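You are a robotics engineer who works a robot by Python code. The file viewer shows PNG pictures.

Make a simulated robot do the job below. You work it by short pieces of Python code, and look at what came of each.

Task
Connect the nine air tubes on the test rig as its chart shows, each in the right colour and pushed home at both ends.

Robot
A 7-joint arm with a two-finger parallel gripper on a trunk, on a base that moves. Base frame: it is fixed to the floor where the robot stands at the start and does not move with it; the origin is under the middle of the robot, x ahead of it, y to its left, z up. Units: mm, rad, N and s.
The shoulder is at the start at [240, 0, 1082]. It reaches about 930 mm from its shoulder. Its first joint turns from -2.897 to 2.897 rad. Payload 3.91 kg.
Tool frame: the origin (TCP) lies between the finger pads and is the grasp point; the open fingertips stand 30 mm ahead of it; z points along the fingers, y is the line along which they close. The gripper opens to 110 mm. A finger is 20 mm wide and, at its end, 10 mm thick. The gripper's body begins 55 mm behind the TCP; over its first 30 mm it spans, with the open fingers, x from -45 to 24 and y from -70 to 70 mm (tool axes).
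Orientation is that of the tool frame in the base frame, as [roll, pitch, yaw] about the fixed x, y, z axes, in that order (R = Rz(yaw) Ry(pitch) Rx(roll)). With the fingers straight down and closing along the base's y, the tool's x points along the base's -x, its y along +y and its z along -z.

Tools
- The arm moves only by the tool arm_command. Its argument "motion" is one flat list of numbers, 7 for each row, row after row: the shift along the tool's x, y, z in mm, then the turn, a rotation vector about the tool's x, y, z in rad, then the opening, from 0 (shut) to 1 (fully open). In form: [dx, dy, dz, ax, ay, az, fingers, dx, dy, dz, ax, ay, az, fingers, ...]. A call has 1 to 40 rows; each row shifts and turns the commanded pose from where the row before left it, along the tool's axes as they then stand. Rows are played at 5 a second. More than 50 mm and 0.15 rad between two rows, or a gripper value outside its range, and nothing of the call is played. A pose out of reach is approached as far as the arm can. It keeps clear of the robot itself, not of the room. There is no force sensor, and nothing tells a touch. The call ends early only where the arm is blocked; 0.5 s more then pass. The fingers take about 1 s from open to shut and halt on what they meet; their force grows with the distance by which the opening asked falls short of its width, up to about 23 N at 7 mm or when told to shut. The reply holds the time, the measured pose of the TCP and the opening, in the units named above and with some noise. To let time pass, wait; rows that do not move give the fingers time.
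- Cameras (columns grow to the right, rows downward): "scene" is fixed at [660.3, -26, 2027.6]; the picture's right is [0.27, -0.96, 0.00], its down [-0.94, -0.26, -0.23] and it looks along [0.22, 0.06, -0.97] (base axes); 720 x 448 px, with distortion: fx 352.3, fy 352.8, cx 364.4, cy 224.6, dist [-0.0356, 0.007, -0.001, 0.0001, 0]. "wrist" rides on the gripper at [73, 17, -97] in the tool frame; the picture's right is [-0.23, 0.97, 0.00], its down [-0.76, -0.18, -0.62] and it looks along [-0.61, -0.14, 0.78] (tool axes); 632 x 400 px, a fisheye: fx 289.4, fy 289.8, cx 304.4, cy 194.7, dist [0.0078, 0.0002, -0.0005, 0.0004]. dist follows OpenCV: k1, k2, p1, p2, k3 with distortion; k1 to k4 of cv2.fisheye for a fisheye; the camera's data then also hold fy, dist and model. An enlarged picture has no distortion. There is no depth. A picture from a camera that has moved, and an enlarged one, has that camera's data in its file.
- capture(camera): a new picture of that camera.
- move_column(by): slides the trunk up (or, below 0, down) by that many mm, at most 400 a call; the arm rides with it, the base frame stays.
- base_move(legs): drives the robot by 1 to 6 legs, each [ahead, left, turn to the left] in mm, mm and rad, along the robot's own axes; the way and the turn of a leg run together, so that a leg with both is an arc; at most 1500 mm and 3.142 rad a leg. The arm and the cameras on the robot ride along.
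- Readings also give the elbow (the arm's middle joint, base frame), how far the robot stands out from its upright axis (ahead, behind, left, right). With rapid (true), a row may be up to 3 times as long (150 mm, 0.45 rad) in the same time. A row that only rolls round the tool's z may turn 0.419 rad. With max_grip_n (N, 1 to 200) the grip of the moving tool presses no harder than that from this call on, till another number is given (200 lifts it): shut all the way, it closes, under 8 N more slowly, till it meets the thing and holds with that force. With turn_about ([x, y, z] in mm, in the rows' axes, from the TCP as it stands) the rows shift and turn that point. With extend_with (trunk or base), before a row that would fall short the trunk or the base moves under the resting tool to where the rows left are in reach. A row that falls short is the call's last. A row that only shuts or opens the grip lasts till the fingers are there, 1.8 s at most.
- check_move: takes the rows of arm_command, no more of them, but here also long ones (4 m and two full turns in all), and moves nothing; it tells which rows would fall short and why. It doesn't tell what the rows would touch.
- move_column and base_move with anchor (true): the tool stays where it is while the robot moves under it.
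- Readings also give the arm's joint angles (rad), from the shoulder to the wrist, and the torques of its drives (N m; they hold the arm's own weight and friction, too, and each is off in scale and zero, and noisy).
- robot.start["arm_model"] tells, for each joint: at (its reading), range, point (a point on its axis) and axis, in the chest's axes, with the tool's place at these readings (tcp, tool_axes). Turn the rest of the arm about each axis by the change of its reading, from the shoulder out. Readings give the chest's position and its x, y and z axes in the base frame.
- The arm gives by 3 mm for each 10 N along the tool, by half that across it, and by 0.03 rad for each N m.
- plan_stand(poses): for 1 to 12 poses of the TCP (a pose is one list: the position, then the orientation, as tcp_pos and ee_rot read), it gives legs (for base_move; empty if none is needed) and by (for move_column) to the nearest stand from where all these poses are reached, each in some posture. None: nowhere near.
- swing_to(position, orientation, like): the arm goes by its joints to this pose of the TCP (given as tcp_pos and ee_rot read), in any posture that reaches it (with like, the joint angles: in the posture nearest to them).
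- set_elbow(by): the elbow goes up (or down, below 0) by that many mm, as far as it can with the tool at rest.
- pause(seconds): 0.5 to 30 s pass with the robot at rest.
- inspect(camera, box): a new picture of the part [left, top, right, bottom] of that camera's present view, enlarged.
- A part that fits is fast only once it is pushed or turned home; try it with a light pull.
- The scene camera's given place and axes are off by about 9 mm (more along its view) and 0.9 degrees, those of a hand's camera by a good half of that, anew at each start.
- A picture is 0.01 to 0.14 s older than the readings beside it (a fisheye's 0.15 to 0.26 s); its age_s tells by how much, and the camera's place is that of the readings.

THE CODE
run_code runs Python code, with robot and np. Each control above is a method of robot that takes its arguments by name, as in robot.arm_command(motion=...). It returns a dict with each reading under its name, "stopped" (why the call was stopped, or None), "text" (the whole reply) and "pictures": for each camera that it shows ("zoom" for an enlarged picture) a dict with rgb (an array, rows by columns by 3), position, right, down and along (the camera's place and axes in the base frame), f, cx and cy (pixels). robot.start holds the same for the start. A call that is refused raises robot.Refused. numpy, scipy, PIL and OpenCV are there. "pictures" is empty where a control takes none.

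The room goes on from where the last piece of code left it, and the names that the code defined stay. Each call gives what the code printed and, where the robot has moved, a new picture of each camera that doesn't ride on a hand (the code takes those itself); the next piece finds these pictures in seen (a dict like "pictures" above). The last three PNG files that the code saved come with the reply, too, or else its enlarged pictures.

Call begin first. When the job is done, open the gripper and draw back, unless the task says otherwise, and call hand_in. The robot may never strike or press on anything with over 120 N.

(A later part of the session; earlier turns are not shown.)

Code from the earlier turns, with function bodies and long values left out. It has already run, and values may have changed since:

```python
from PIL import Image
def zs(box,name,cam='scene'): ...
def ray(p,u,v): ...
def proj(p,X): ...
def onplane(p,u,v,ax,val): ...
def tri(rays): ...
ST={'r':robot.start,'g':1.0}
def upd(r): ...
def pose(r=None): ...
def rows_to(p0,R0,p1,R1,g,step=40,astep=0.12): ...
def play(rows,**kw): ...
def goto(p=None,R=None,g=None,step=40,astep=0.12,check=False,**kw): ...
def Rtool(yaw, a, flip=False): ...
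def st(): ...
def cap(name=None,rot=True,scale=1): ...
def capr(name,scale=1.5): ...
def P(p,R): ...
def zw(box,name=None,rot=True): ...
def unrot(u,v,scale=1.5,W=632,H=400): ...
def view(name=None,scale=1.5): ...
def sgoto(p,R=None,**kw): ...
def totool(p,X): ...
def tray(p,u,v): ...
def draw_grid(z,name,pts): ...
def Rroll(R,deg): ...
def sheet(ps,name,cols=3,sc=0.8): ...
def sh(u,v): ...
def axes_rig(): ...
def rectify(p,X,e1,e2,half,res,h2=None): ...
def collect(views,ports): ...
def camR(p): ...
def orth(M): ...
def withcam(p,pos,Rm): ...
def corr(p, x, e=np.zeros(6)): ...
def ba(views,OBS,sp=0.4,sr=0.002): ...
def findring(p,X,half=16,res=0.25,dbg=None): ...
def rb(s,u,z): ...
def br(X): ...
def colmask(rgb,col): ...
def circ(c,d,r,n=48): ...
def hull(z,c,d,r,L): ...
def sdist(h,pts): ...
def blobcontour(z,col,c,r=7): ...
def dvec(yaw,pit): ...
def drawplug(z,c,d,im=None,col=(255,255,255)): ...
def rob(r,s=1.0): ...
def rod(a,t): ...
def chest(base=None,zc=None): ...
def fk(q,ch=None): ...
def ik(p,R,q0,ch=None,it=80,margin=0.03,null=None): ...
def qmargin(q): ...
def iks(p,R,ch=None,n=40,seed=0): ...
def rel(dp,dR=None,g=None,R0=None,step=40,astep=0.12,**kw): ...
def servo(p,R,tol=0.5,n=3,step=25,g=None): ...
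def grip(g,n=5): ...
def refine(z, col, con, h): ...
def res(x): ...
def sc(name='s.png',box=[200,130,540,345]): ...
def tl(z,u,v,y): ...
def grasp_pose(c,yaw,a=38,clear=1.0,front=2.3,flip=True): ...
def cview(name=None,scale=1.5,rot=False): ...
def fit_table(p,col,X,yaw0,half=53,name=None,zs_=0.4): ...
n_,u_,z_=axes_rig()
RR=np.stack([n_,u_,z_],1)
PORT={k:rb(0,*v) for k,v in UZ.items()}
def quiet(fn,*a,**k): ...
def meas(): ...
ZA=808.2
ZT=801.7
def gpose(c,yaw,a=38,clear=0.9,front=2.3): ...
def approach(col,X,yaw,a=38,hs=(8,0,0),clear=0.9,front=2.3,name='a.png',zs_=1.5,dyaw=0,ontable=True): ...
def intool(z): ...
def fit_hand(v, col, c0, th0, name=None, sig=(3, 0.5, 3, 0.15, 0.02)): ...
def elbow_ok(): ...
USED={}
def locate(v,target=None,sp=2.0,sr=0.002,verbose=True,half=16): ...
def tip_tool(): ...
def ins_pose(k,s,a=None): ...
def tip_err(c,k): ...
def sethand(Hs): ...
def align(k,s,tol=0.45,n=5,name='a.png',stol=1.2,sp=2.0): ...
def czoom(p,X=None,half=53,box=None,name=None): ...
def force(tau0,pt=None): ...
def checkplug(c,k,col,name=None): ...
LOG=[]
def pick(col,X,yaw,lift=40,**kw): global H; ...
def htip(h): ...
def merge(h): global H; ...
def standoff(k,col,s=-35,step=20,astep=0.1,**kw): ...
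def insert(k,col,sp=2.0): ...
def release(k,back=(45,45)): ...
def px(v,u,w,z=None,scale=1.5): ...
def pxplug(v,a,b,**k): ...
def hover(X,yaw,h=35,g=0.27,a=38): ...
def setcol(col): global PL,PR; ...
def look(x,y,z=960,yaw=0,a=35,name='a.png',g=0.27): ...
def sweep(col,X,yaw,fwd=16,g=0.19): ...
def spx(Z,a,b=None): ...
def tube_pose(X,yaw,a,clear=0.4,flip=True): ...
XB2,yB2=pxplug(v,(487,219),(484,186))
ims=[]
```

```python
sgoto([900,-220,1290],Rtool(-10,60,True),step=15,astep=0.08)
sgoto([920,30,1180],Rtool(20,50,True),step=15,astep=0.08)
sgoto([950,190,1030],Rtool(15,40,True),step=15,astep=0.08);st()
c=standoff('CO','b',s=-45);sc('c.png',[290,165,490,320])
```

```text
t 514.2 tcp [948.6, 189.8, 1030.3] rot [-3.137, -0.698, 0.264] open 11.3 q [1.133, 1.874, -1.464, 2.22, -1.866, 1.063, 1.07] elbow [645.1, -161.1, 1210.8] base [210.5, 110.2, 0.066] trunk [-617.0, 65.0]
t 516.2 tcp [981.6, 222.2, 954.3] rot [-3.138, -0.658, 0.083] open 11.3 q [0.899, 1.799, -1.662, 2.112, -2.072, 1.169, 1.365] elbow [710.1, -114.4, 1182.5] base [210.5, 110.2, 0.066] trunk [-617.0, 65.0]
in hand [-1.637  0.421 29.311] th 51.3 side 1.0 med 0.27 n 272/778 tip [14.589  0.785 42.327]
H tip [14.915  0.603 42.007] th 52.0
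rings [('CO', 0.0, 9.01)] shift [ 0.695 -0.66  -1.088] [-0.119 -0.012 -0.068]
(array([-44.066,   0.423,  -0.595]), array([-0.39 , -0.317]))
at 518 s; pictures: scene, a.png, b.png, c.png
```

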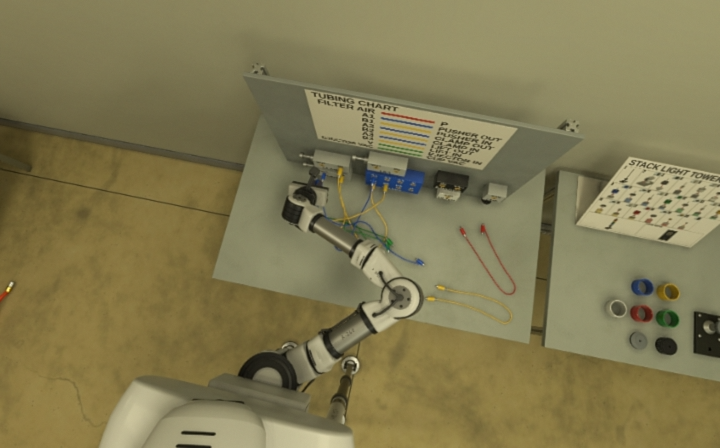

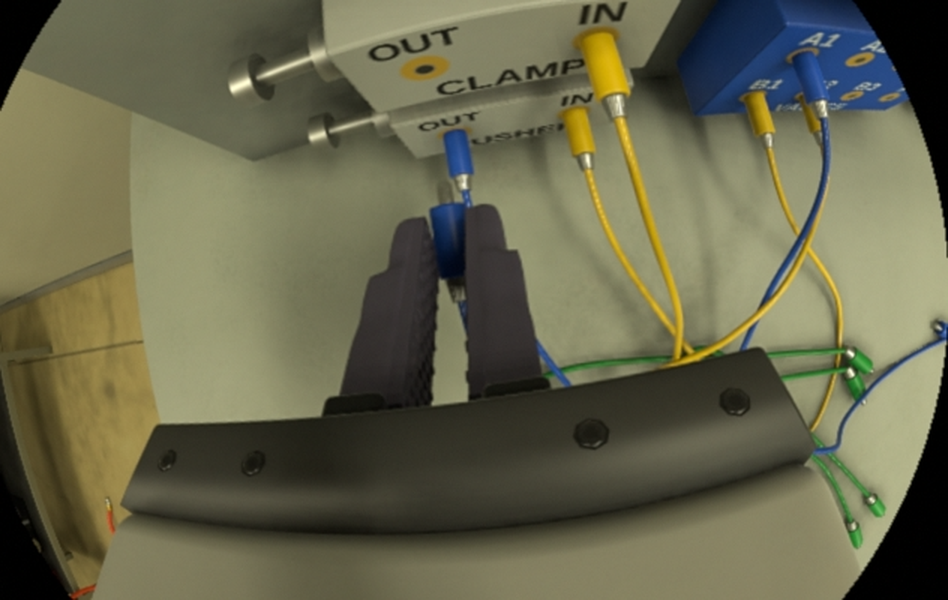

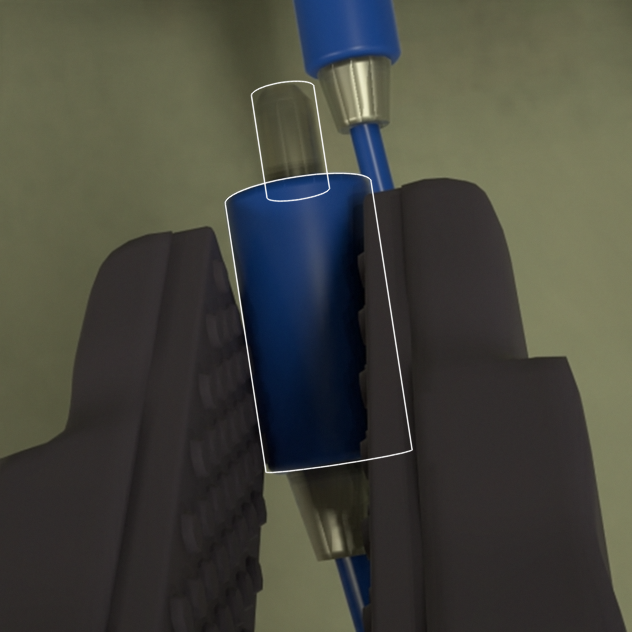

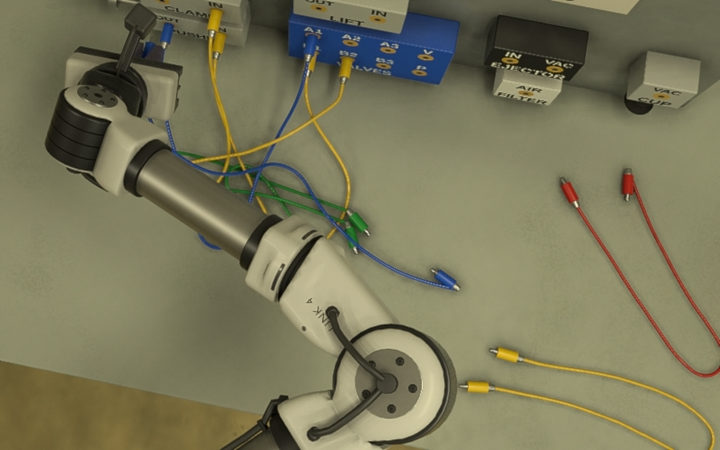

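```python
if insert('CO','b'):
    v=release('CO')
    sgoto([900,50,1030],Rtool(30,35,True))
    v=look(840,-140,920,60,35,name='c.png')
```

```text
tip [-44.474   0.541   0.078] ang [-0.638 -0.343]
tip [-15.441  -0.28   -0.575] ang [-0.527 -0.338]
tip [-15.446  -0.282  -0.563] ang [-0.527 -0.338]
tip [-3.332  0.022  0.101] ang [-0.581 -0.34 ]
no rings
cmd 5.5 tip [ 2.45   0.377 -1.077] (joints [ 2.45   0.377 -1.077] ) F [5.519 0.188 0.021]
no rings
cmd 11.0 tip [ 7.324 -0.193 -0.492] (joints [ 7.324 -0.193 -0.492] ) F [10.222 -0.797  0.218]
no rings
cmd 15.0 tip [11.458  0.352 -0.807] (joints [11.458  0.352 -0.807] ) F [13.505  1.323  2.186]
no rings
cmd 8.7 tip [10.701 -1.125 -0.334] (joints [10.701 -1.125 -0.334] ) F [-2.338 -0.829  3.006]
PULL TEST DOUBTFUL
at 526 s; pictures: scene, a.png
```

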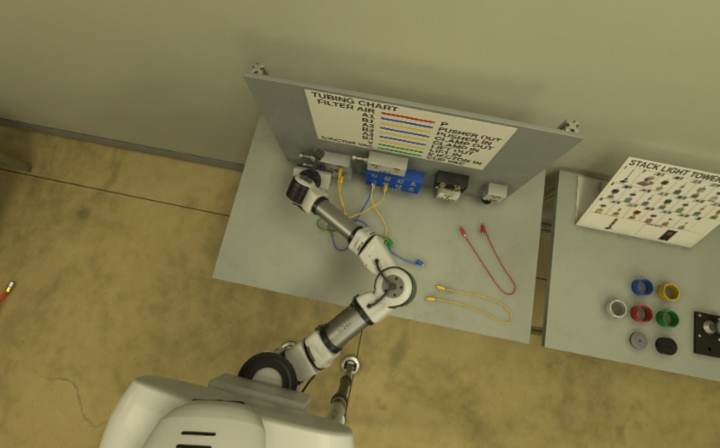

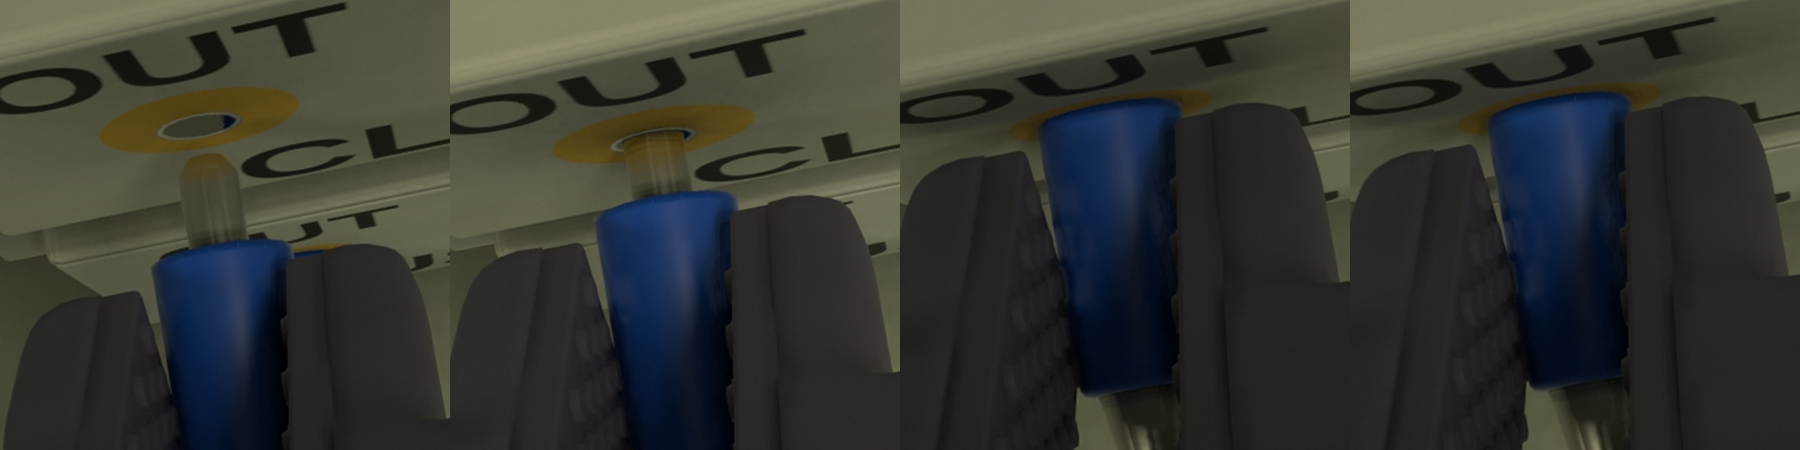

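```python
R0=ST['R0']
rel(-n_*2.6,R0=R0,step=3);upd(robot.pause(seconds=0.5));tau0=np.array(ST['r']['joint torques']);v=cview();s1=czoom(v,PORT['CO']-n_*10)['rgb'][100:550,100:550]
rel(-n_*3.3,R0=R0,step=3);upd(robot.pause(seconds=0.5));print(force(tau0));v=cview();s2=czoom(v,PORT['CO']-n_*10)['rgb'][100:550,100:550]
rel(n_*3.2,R0=R0,step=3)
Image.fromarray(np.hstack([s1,s2])).save('a.png')
import inspect as _i
def insert(k,col,sp=2.0):
    c=align(k,-15,tol=1.2,stol=3,n=2,name=None,sp=sp)
    if c is None:return False
    c=align(k,-4,name=None,sp=sp)
    if c is None:return False
    t,an=tip_err(c,k)
    if np.hypot(t[1],t[2])>1.0: print('not aligned');return False
    shots=[czoom(c,PORT[k]-n_*10)['rgb'][100:550,100:550]]
    tau0=np.array(ST['r']['joint torques']);cmd=t[0];R0=c['R'];USED[k]=col
    f0=fk(np.array(ST['r']['joint angles']));t0=t.copy()
    def state():
        upd(robot.pause(seconds=0.5));v=cview();c2=quiet(locate,v,k,verbose=False,sp=sp)
        f1=fk(np.array(ST['r']['joint angles']));tf=t0+RR.T@(f1[0]+f1[1]@tip_tool()-f0[0]-f0[1]@tip_tool())
        t=tip_err(c2,k)[0] if c2 else tf
        F=force(tau0);print('cmd %.1f'%cmd,'tip',t if c2 else '-','(joints',tf,') F',F)
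        return (c2 or v),t,F,c2 is not None
    home=False
    for goal in (5.5,11,15.5,18,20):
        rel(n_*(goal-cmd),R0=R0,step=2);cmd=goal
        c,t,F,seen_=state()
        if goal==5.5:
            shots.append(czoom(c,PORT[k]-n_*10)['rgb'][100:550,100:550])
            if t[0]<(1.2 if seen_ else 0.5):break
        if goal>=15 and t[0]>(8.2 if seen_ else 7.3): home=True;break
        if cmd-t[0]>11:break
    shots.append(czoom(c,PORT[k]-n_*10)['rgb'][100:550,100:550])
    if not home:
        print('NOT HOME');rel(n_*(-5-cmd),R0=R0,step=3);USED.pop(k);Image.fromarray(np.hstack(shots)).save('a.png');return False
    th=t[0];rel(n_*(5.7-cmd),R0=R0,step=3);cmd=5.7
    c,t,F,seen_=state();shots.append(czoom(c,PORT[k]-n_*10)['rgb'][100:550,100:550])
    held=(F[0]<-3.5 and t[0]>th-(1.0 if seen_ else 2.2));print('HELD' if held else 'PULL TEST DOUBTFUL')
    rel(n_*3.2,R0=R0,step=3);ST['R0']=R0
    Image.fromarray(np.hstack(shots)).save('a.png');LOG.append((k,col,round(float(th),2),round(float(F[0]),1),held))
    return held
v=release('CO')
sgoto([900,50,1030],Rtool(30,35,True))
v=look(840,-140,920,60,35,name='c.png')
```

```text
[-8.823 -0.196  0.279]
opening 24.5
t 536.8 tcp [841.3, -139.8, 920.8] rot [-3.141, -0.601, 1.049] open 29.2 q [1.801, 1.414, -1.477, 1.833, -1.201, 1.361, -0.993] elbow [421.0, -230.4, 1049.6] base [210.5, 110.2, 0.066] trunk [-617.0, 65.0]
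at 537 s; pictures: scene, a.png, b.png, c.png
```

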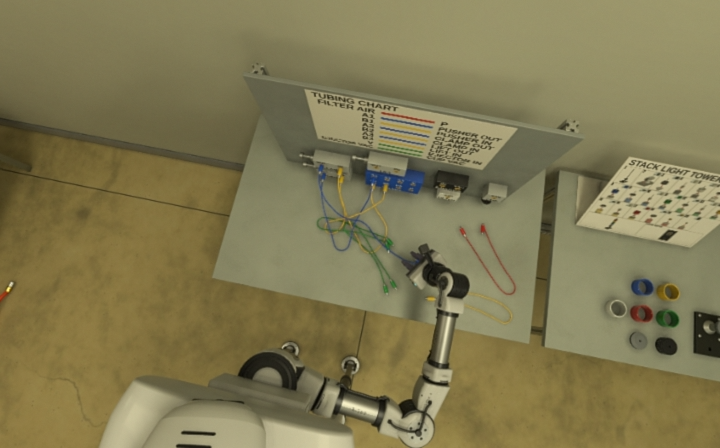

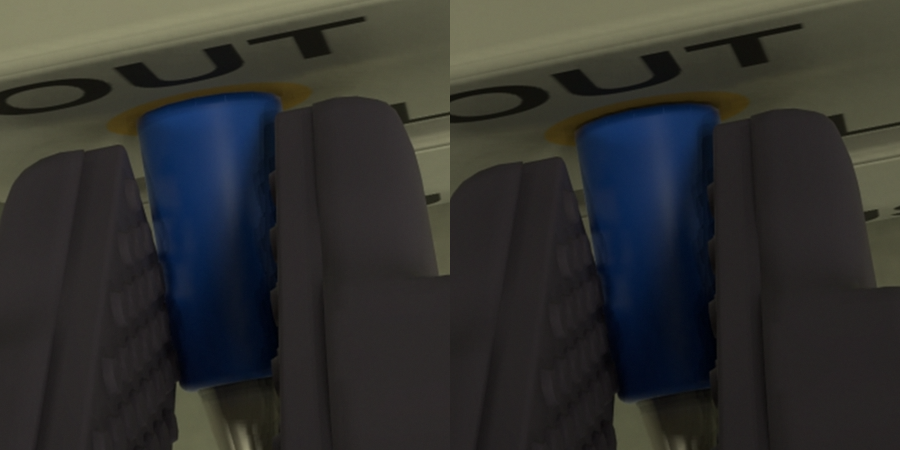

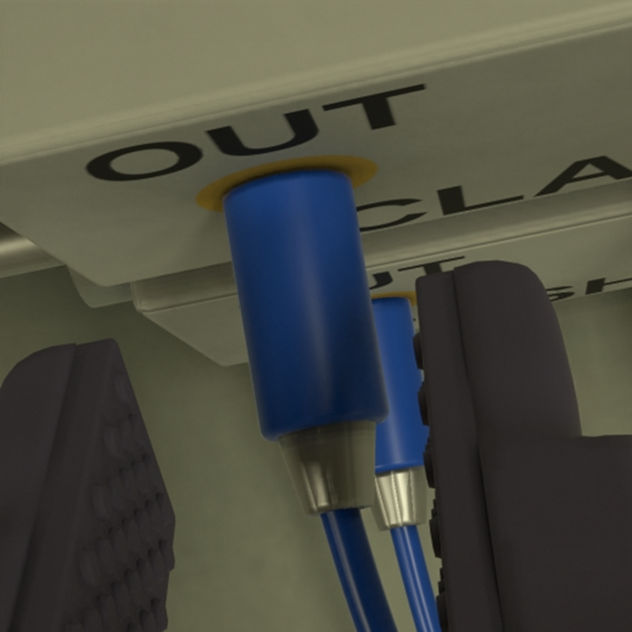

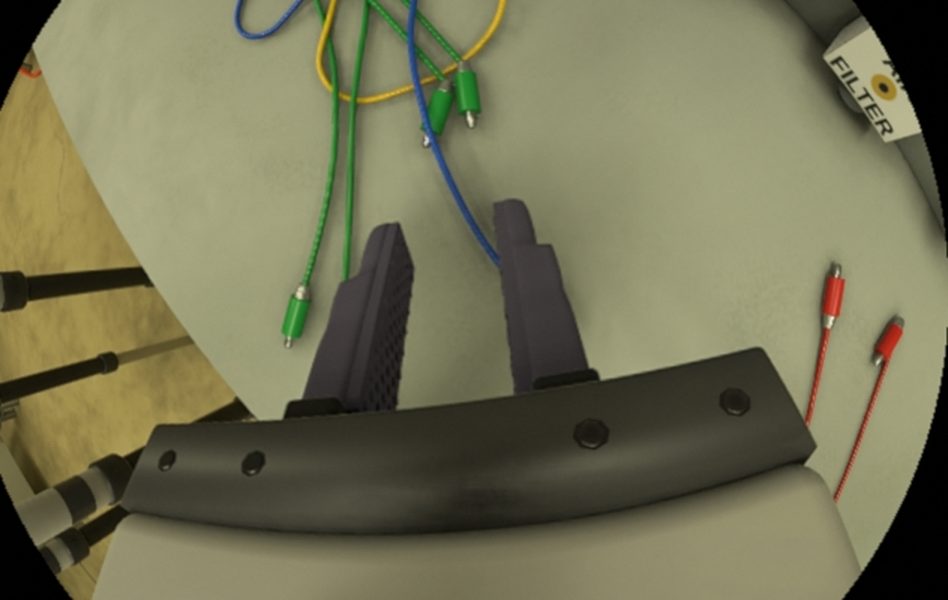

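```python
X=np.array([864,-172,ZA])
hover(X,55,h=45,g=0.45);v=cview('a.png');z=czoom(v,X,half=75,name='b.png')
```

```text
t 538.2 tcp [854.6, -185.5, 877.8] rot [3.139, -0.666, 0.96] open 49.3 q [1.799, 1.332, -1.51, 1.676, -1.223, 1.318, -1.087] elbow [426.0, -227.5, 1018.7] base [210.5, 110.2, 0.066] trunk [-617.0, 65.0]
at 538 s; pictures: scene, a.png, b.png
```

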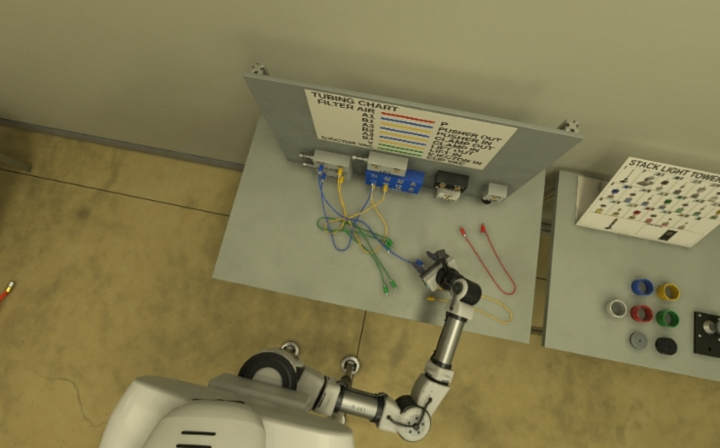

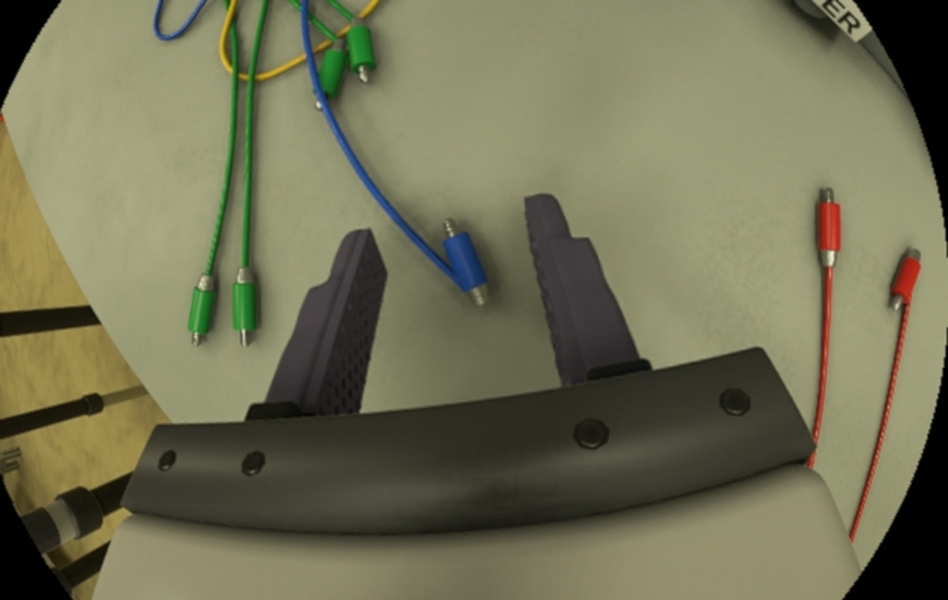

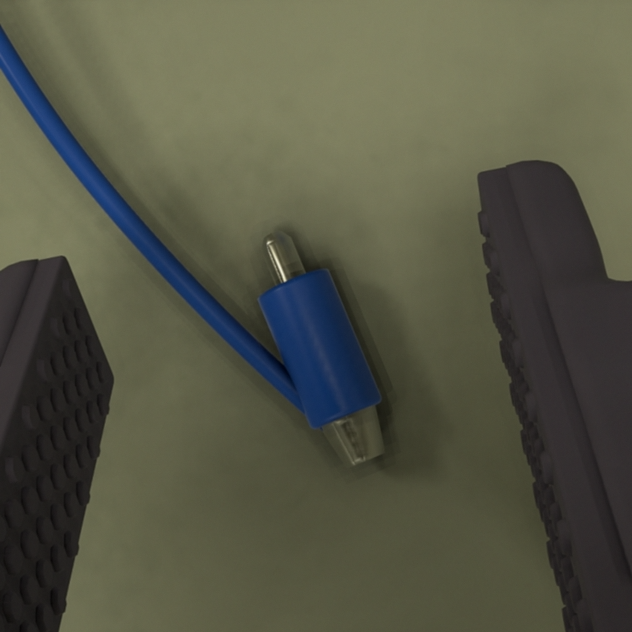

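```python
A=px(v,390,211,z=ZT+4);B=px(v,375,192,z=ZT+4);ty=np.degrees(np.arctan2(*(B-A)[[1,0]]));print(A,ty,px(v,480,303))
def grab_tube(A,ty,a=12,g=0.22,flip=True):
    tp,tR=tube_pose(A,ty,a,clear=0.7,flip=flip)
    sgoto(tp+[0,0,40],tR,g=g);upd(robot.pause(seconds=0.5));v=cview()
    rel(tp+[0,0,5]-v['tcp'],R0=v['R'],step=12);upd(robot.pause(seconds=0.5));v=cview();czoom(v,A,half=75,name='a.png')
    rel(tp-v['tcp'],R0=v['R'],step=3)
    return grip(0,3)
rel([0,0,30])
r=grab_tube(A,ty)
rel([0,0,70],step=10);upd(robot.pause(seconds=1));v=cview('b.png');zs([370,220,470,300],'c.png')
```

```text
[ 853.762 -132.881  805.7  ] 83.8173975979077 [ 853.65  -192.505  808.2  ]
opening 3.0
at 548 s; pictures: scene, a.png, b.png, c.png
```

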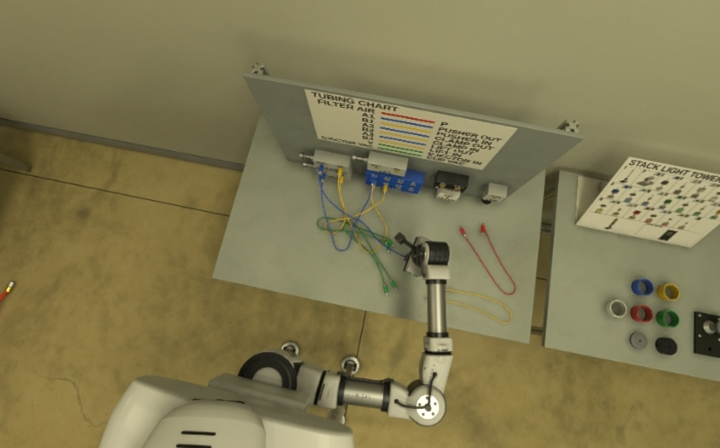

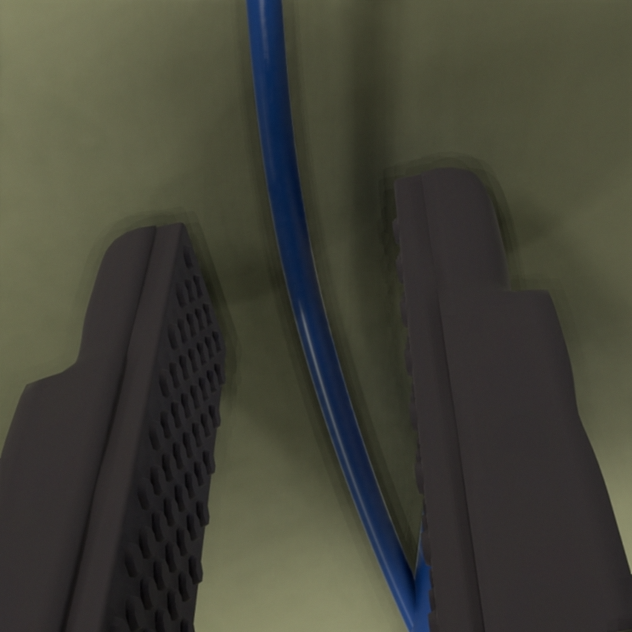

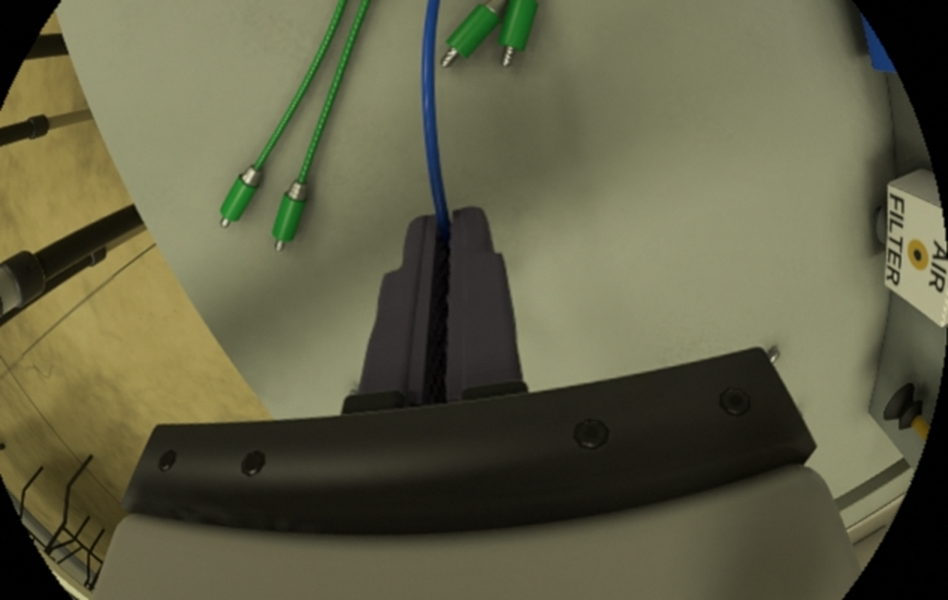

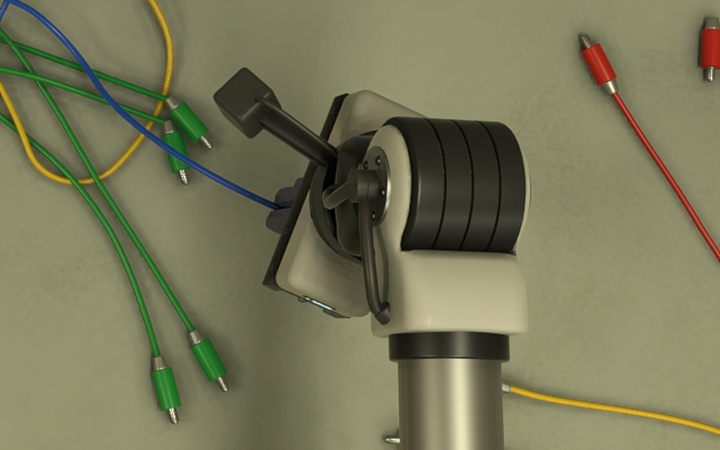

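```python
rel([70,-25,-22],step=8);upd(robot.pause(seconds=1))
rel([0,30,-25],step=5);rel([0,25,-19],step=5)
grip(0.22,3);rel([0,0,60],step=15)
v=look(900,-150,930,-10,35,name='a.png')
```

```text
opening 23.9
t 562.1 tcp [900.7, -148.6, 929.1] rot [-3.139, -0.616, -0.177] open 29.8 q [1.759, 1.494, -1.55, 2.103, -1.986, 1.119, 0.654] elbow [438.2, -239.6, 1076.3] base [210.5, 110.2, 0.066] trunk [-617.0, 65.0]
at 562 s; pictures: scene, a.png
```

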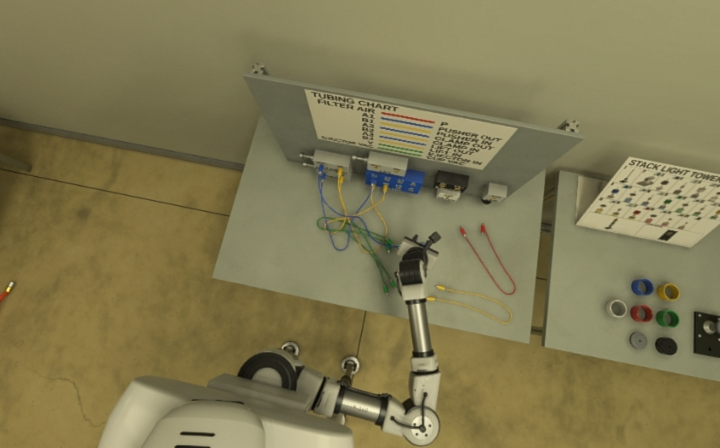

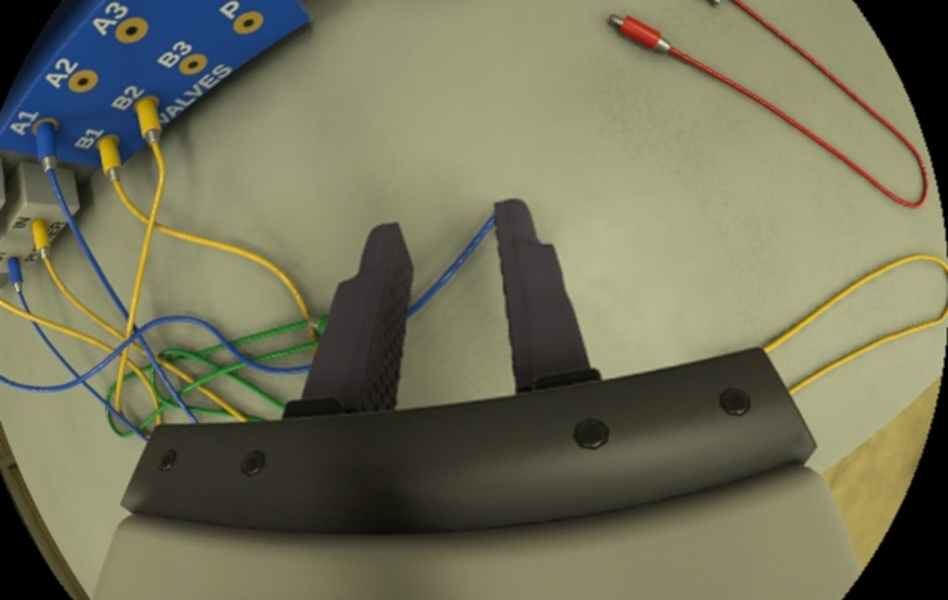

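```python
X=px(v,510,215);print(X)
v=look(X[0]-10,X[1],900,-10,35,name='a.png',g=0.5);z=czoom(v,X,half=75,name='b.png')
```

```text
[ 927.04 -175.54  808.2 ]
t 563.9 tcp [916.7, -175.1, 902.3] rot [3.137, -0.61, -0.174] open 55.0 q [1.73, 1.461, -1.595, 1.991, -2.002, 1.068, 0.578] elbow [448.1, -233.0, 1064.6] base [210.5, 110.2, 0.066] trunk [-617.0, 65.0]
at 564 s; pictures: scene, a.png, b.png
```

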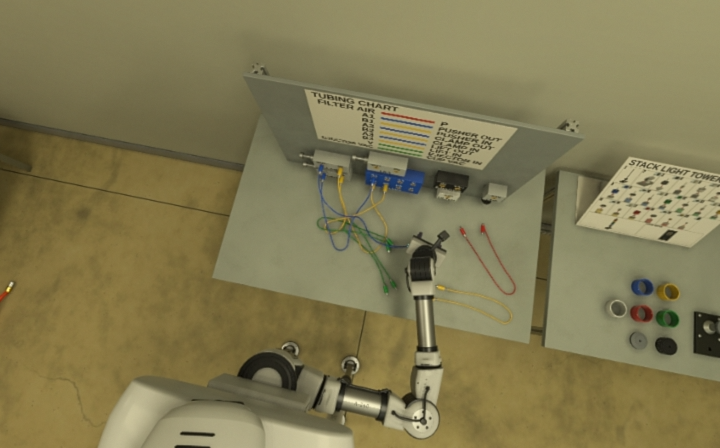

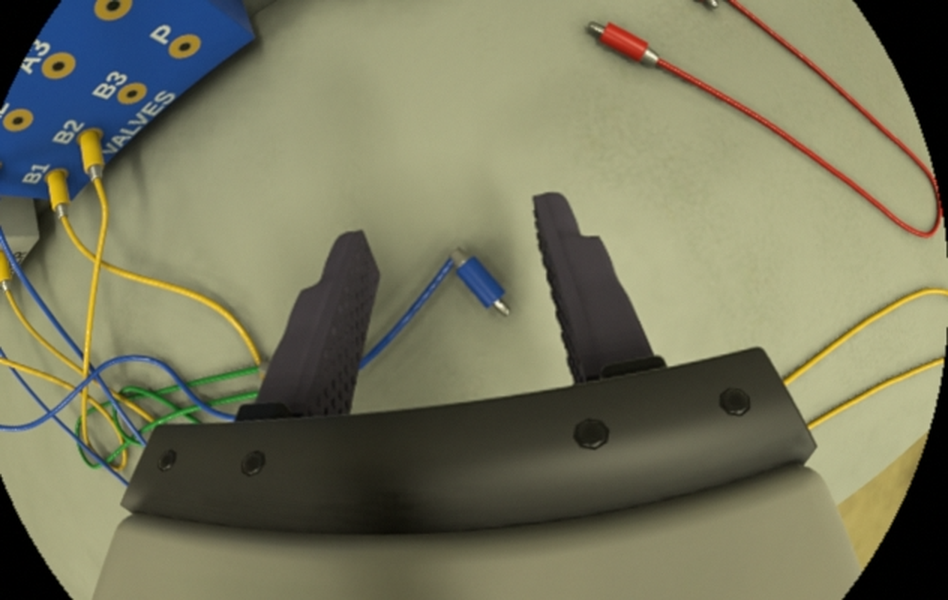

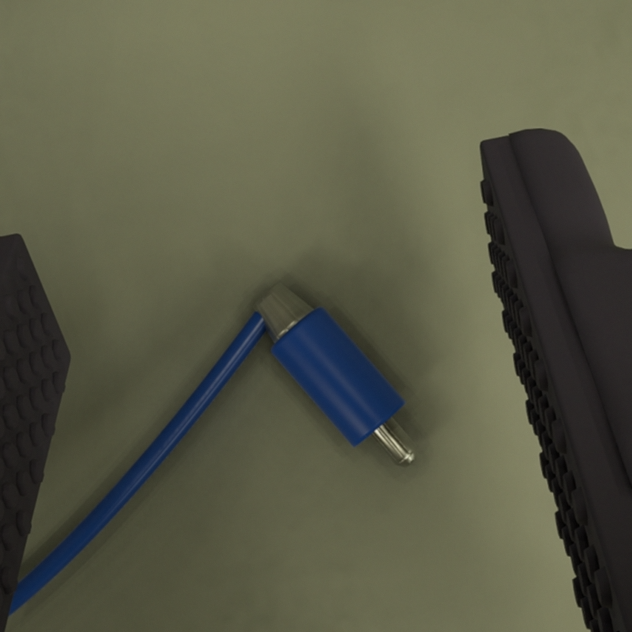

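```python
X,yaw=pxplug(v,(481,282),(506,312));print(X,yaw)
gp,gR=grasp_pose(X,yaw)
def best_postures(p,R,base=None,n=30):
    ch=chest(base) if base else None
    sol=[s for s in iks(p,R,ch,n=n) if fk(s,ch)[2][3][2]>980 and s[5]>0 and s[2]<0]
    neg=[s for s in sol if s[6]<0];pos=[s for s in sol if s[6]>=0]
    print(base,'neg',(neg[0],round(qmargin(neg[0]),2)) if neg else None,'pos',(pos[0],round(qmargin(pos[0]),2)) if pos else None)
    return neg,pos
for base in (None,(232,-150,0.066),(245,-300,0.066),(245,-250,0.4)):
    best_postures(gp,gR,base)
```

```text
[ 916.374 -176.627  808.2  ] -160.14323504937215
None neg None pos (array([ 0.843,  1.745, -2.286,  1.026, -1.187,  1.726,  2.862]), np.float64(0.14))
(232, -150, 0.066) neg (array([ 0.719,  1.685, -1.998,  1.451, -1.151,  1.784, -2.776]), np.float64(0.22)) pos None
(245, -300, 0.066) neg (array([ 0.465,  1.622, -1.924,  1.413, -1.075,  1.776, -2.529]), np.float64(0.23)) pos None
(245, -250, 0.4) neg (array([ 1.013,  1.66 , -1.971,  1.421, -1.156,  1.805, -2.748]), np.float64(0.2)) pos None
at 564 s; pictures: none, as the robot has not moved
```

```python
sgoto([860,0,1060],Rtool(40,30,True))
r=upd(robot.base_move(legs=[[0,-300,0]]));upd(robot.pause(seconds=2));st()
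sgoto([950,-100,980],Rtool(5,55,True));upd(robot.pause(seconds=0.5));st()
v=cview('a.png');c=locate(v,'A3',sp=10,sr=0.01)
```

```text
t 570.7 tcp [878.3, -297.6, 1058.6] rot [-3.136, -0.522, 0.703] open 55.0 q [1.648, 1.63, -1.227, 2.14, -1.271, 1.304, -0.106] elbow [495.1, -531.7, 1137.0] base [228.4, -189.4, 0.069] trunk [-620.0, 63.0]
t 573.7 tcp [951.6, -100.9, 982.6] rot [-3.136, -0.96, 0.085] open 55.0 q [1.094, 1.536, -1.574, 2.416, -2.534, 1.36, 1.393] elbow [683.9, -464.6, 1090.1] base [228.4, -189.4, 0.069] trunk [-620.0, 63.0]
rings [('A2', 0.12, 9.07), ('A3', 0.06, 9.07), ('V', 0.1, 9.07), ('B3', 0.04, 9.07), ('P', 0.06, 9.07), ('LO', 0.38, 8.93), ('LI', 0.04, 9.07), ('EI', 0.29, 9.23), ('EV', 0.08, 9.18), ('FA', 0.29, 8.99)] shift [ 0.063  1.376 -0.093] [ 1.646 -2.016 -4.002]
at 574 s; pictures: scene, a.png
```

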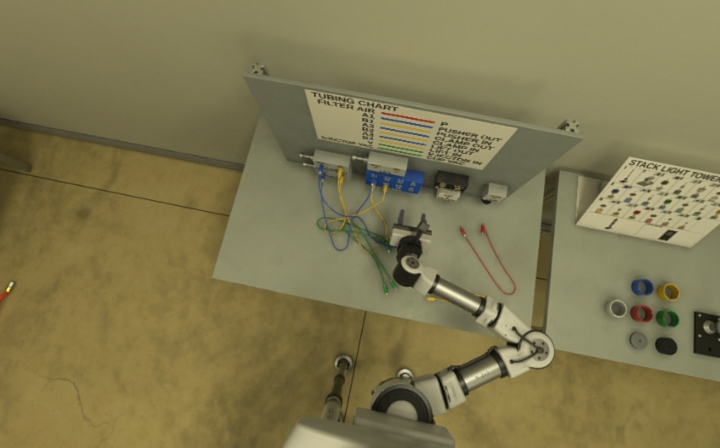

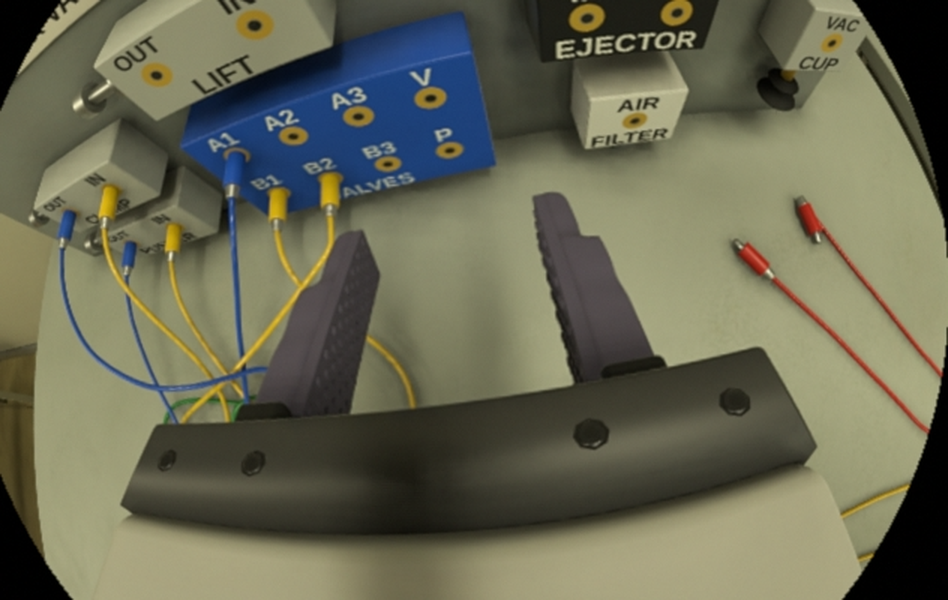

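```python
def hand_pts():
    pts=[[x,y,z] for x in(-10,10) for y in(-28,28) for z in(30,-50)]+[[x,y,z] for x in(-28,28) for y in(-57,57) for z in(-55,-105)]+[[-45,y,z] for y in(-17,17) for z in(-61,-100)]
    pts+=[[x,y,z] for (x,z) in((84,-96),(100,-113),(80,-131)) for y in(0,36)]
    t=np.linspace(0,2*np.pi,12,endpoint=False)
    pts+=[[42*np.cos(a),42*np.sin(a),z] for a in t for z in(-110,-170)]
    pts+=[[58*np.cos(a)*np.cos(b),58*np.sin(a)*np.cos(b),-205+58*np.sin(b)] for a in t for b in(-1,-.5,0,.5)]
    return np.array(pts,float)
HP=hand_pts()
def rig_clear(p,R):
    Q=br(p+HP@R.T);d=np.where(Q[:,2]<1045,-Q[:,0],45-Q[:,0]);return round(float(d.min()),1)
def hover(X,yaw,h=35,g=0.27,a=38):
    gp,gR=grasp_pose(X,yaw,a);cl=min(rig_clear(gp,gR),rig_clear(gp+[0,0,h],gR));print('rig clearance',cl)
    if cl<12: raise Exception('too near the rig')
    r=sgoto(gp+[0,0,h],gR,g=g)
    if r is None: raise Exception('not reached')
    upd(robot.pause(seconds=0.5));st();elbow_ok();return r
print(rig_clear(gp,gR))
def hover0(X,yaw_tool,h=30,g=0.22):
    gp,gR=grasp_pose(X,yaw_tool,0);print('rig clearance',rig_clear(gp,gR));r=sgoto(gp+[0,0,h],gR,g=g);upd(robot.pause(seconds=0.5));st();return r
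hover0(X,yaw+180)
ff=approach('b',X,yaw,a=0,dyaw=180,hs=(10,0,0),clear=1.5)
```

```text
-15.2
rig clearance 74.0
t 576.6 tcp [915.8, -176.2, 859.9] rot [-3.141, -0.002, 0.348] open 23.9 q [1.061, 1.587, -1.688, 1.991, -1.604, 1.457, 0.651] elbow [693.1, -456.4, 1106.5] base [228.4, -189.4, 0.069] trunk [-620.0, 63.0]
plug [ 914.152 -176.695  807.85 ] yaw -159.1 pitch -0.8 med 0.12 n 518/631
plug [ 914.738 -176.278  808.932] yaw -159.1 pitch -1.3 med 0.30 n 568/695
plug [ 915.69  -177.041  808.278] yaw -159.1 pitch -1.6 med 0.24 n 545/720
left [ 0.164 -0.056 -0.687] ang 0.005
at 579 s; pictures: scene, a.png
```

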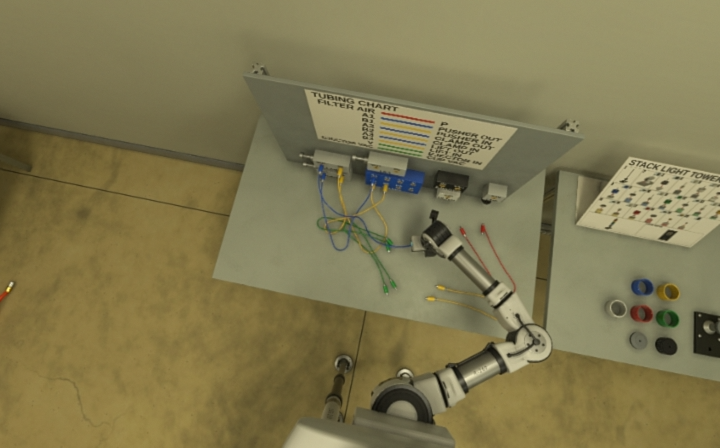

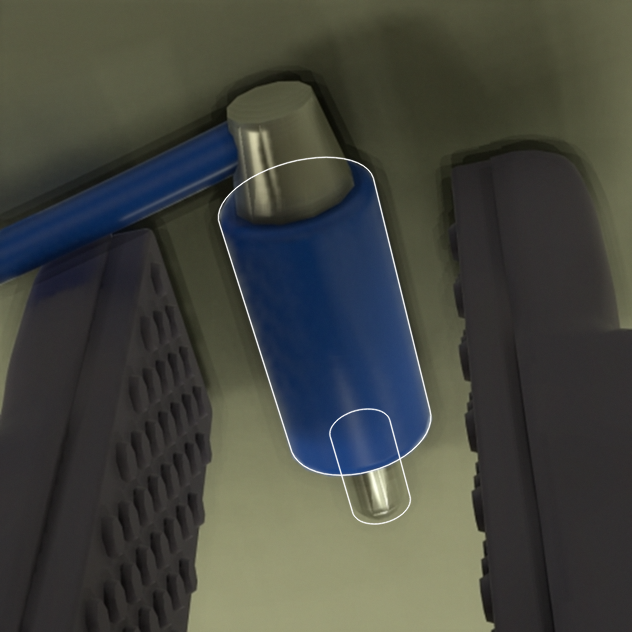

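```python
grip(0,3);rel([0,0,12],step=8)
v=cview();X2=np.array([943,-187,ZA]);gp,gR=grasp_pose(X2,120,0,clear=1.5)
rel(gp+[0,0,12]-v['tcp'],gR@v['R'].T if False else rod([0,0,1],np.radians(100)),R0=v['R'],step=8,astep=0.1);upd(robot.pause(seconds=0.5))
v=cview();rel([0,0,gp[2]+0.5-v['tcp'][2]],R0=v['R'],step=6)
grip(0.22,3);rel([0,0,60],step=15);st()
sgoto([925,-175,930],Rtool(30,20,True))
hover(X2,-60,h=45,g=0.4);v=cview('a.png')
```

```text
opening 12.0
opening 23.9
t 588.6 tcp [940.7, -185.9, 892.9] rot [-3.139, -0.001, 2.106] open 23.9 q [1.038, 1.656, -1.655, 1.906, -1.515, 1.464, -1.182] elbow [699.3, -450.1, 1135.7] base [228.4, -189.4, 0.069] trunk [-620.0, 63.0]
rig clearance 114.2
t 595.5 tcp [934.0, -171.2, 879.4] rot [-3.137, -0.661, -1.049] open 43.8 q [0.796, 1.696, -1.854, 2.08, -2.044, 1.758, 2.412] elbow [756.5, -388.2, 1152.0] base [228.4, -189.4, 0.069] trunk [-627.0, 55.0]
at 595 s; pictures: scene, a.png
```

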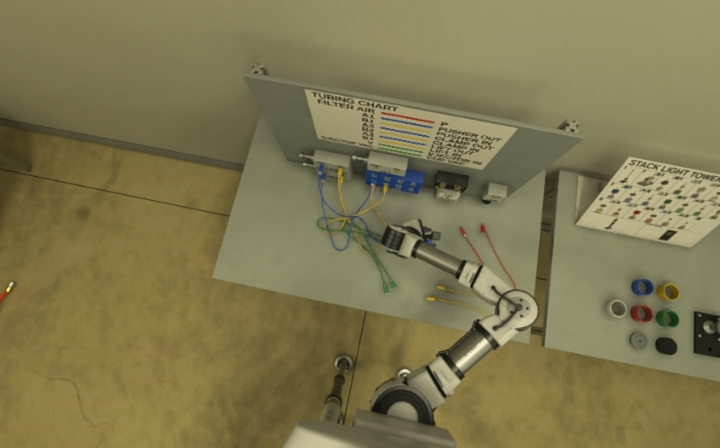

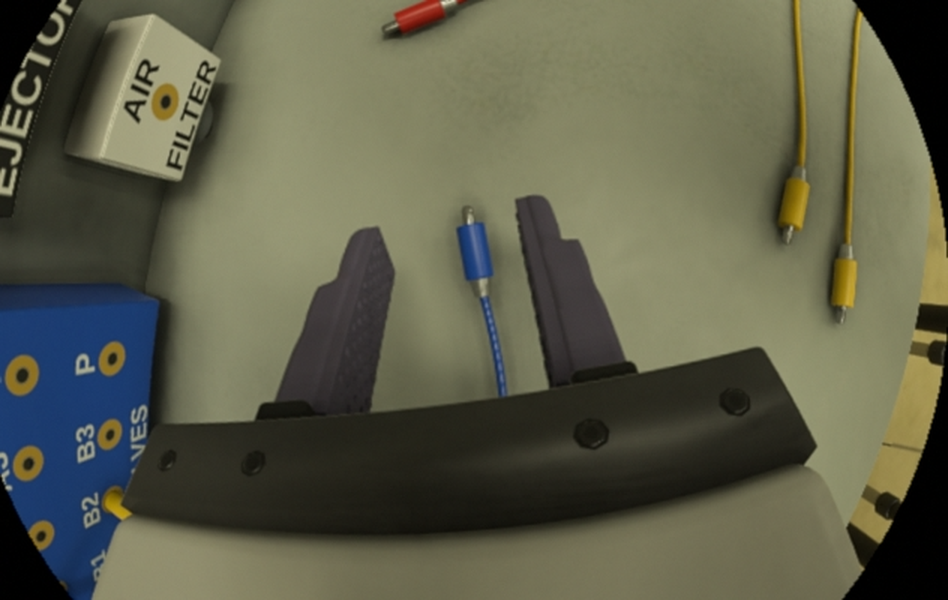

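```python
X,yaw=pxplug(v,(475,250),(468,208));print(X,yaw);ST['g']=0.27
if pick('b',X,yaw,lift=70,hs=(15,0,0)):
    sgoto([950,-80,990],Rtool(-15,38,True),step=15,astep=0.1)
    sgoto([970,-10,970],Rtool(5,38,True),step=15,astep=0.1)
    c=standoff('A2','b',s=-45);sc('c.png',[290,165,490,320])
```

```text
[ 939.558 -187.206  808.2  ] -60.504864590195965
plug [ 939.08  -186.309  807.28 ] yaw -59.2 pitch -1.1 med 0.39 n 583/613
plug [ 938.758 -187.316  807.103] yaw -59.4 pitch 0.0 med 0.21 n 727/750
plug [ 939.645 -187.147  807.397] yaw -59.3 pitch -0.1 med 0.14 n 786/813
plug [ 939.729 -186.502  807.923] yaw -59.4 pitch -0.2 med 0.10 n 790/817
left [-0.417 -0.156 -0.253] ang 0.011
pre [-1.791  0.942 29.596] th 51.9 tip [14.579  0.725 42.433]
opening 11.3
in hand [-1.403  0.4   28.814] th 51.7 side 0.5 med 0.32 n 316/787 tip [14.926  0.587 41.704]
H tip [14.695  0.565 42.191] th 51.8
t 607.9 tcp [999.1, 3.9, 936.7] rot [-3.138, -0.662, 0.077] open 11.3 q [0.681, 1.745, -1.705, 2.035, -2.149, 1.26, 1.497] elbow [778.9, -347.3, 1165.7] base [228.4, -189.4, 0.069] trunk [-622.0, 61.0]
in hand [-1.34   0.411 28.741] th 52.2 side 1.0 med 0.26 n 297/784 tip [15.099  0.779 41.486]
H tip [14.796  0.618 42.015] th 51.9
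rings [('A2', 0.05, 9.06), ('A3', 0.07, 9.06), ('V', 0.03, 9.07), ('B3', 0.04, 9.06), ('P', 0.65, 9.0)] shift [0.905 0.862 0.706] [0.27  0.338 0.879]
(array([-45.028,  -0.067,   2.645]), array([-0.804, -0.114]))
at 608 s; pictures: scene, a.png, b.png, c.png
```

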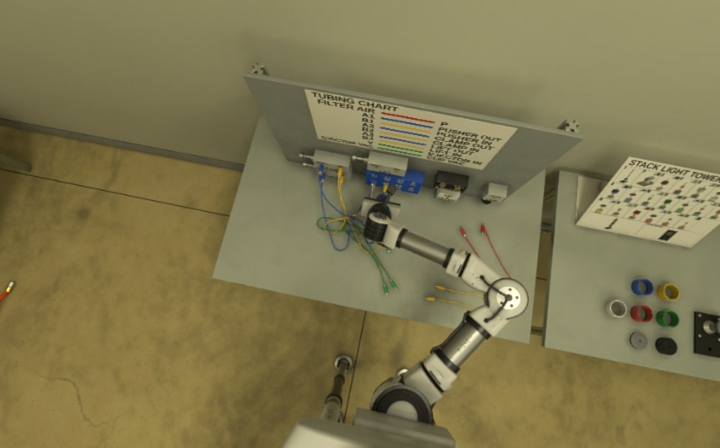

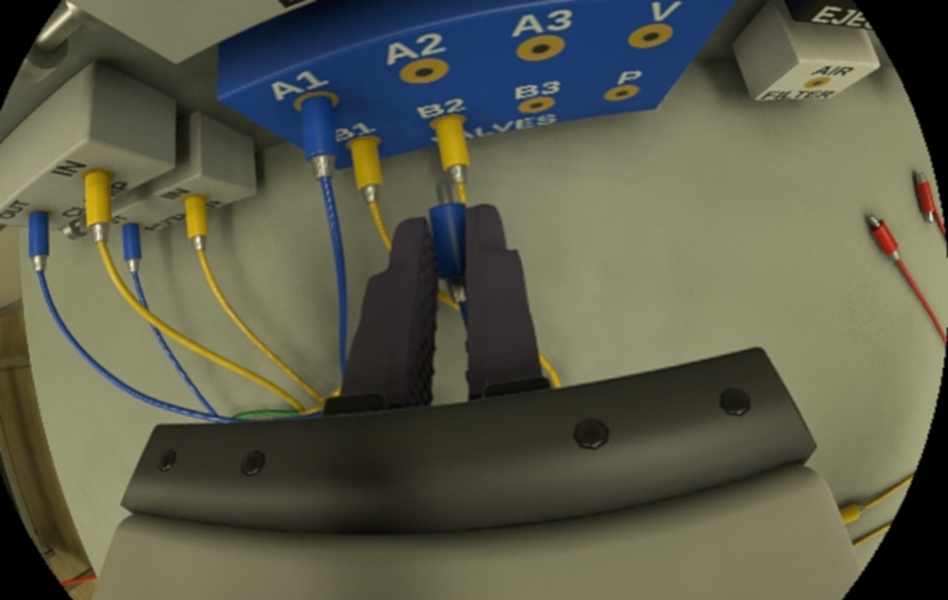

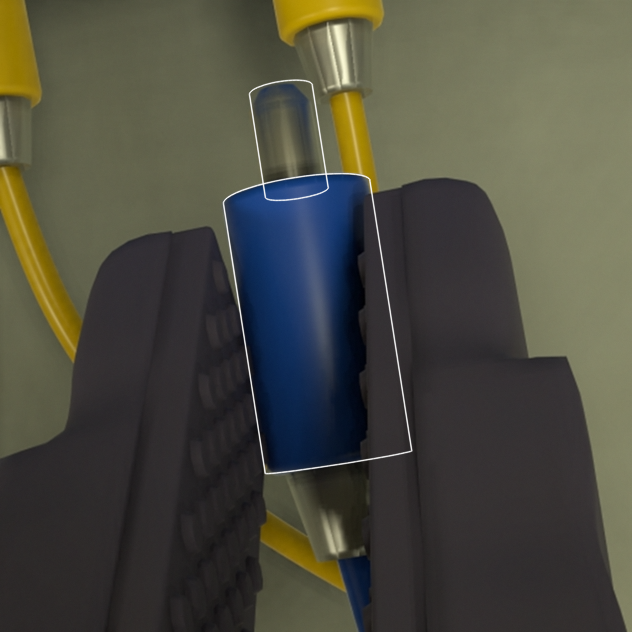

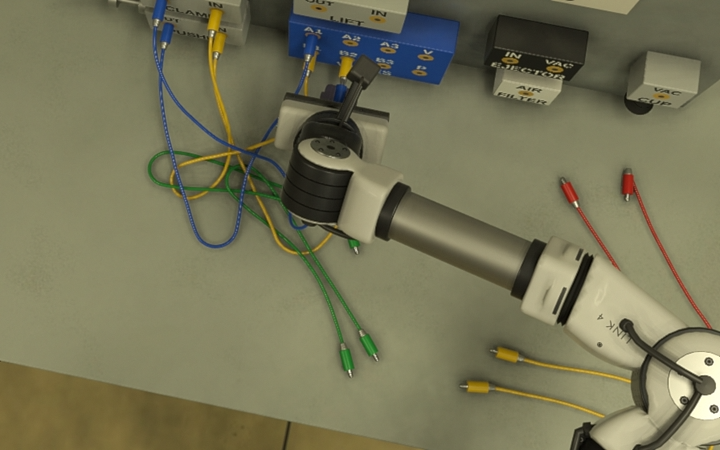

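```python
if insert('A2','b'):
    v=release('A2')
    sgoto([880,-80,1030],Rtool(50,30,True))
    v=look(850,-60,950,85,30,name=None,g=0.6);z=czoom(v,[880,10,805],half=130,name='c.png')
```

```text
tip [-45.026  -0.066   2.641] ang [-0.805 -0.113]
tip [-15.765   0.308  -0.202] ang [-0.795 -0.069]
tip [-15.766   0.308  -0.201] ang [-0.795 -0.068]
tip [-3.656 -0.033  0.796] ang [-0.823 -0.059]
tip [-3.738  0.01   0.826] ang [-0.817 -0.058]
tip [-3.706 -0.056 -0.705] ang [-0.803 -0.081]
tip [-3.688 -0.103  0.363] ang [-0.795 -0.071]
cmd 5.5 tip [ 2.179 -0.145 -0.157] (joints [ 1.571 -0.175 -1.224] ) F [ 5.456  0.489 -0.33 ]
cmd 11.0 tip [ 4.786 -0.125 -0.164] (joints [3.339 0.993 0.086] ) F [12.58   2.297 -0.151]
cmd 15.5 tip [ 8.885 -0.179 -0.148] (joints [ 7.539  0.955 -0.158] ) F [14.248  2.689  0.123]
cmd 5.7 tip [ 8.811 -0.182  0.097] (joints [ 8.269  0.201 -0.105] ) F [-7.666 -0.135  0.113]
HELD
opening 24.3
t 628.3 tcp [850.0, -58.5, 949.7] rot [3.137, -0.524, 1.475] open 66.7 q [1.154, 1.546, -1.496, 2.251, -1.377, 1.147, -0.342] elbow [665.9, -476.9, 1101.1] base [228.4, -189.4, 0.069] trunk [-622.0, 61.0]
at 628 s; pictures: scene, a.png, b.png, c.png
```

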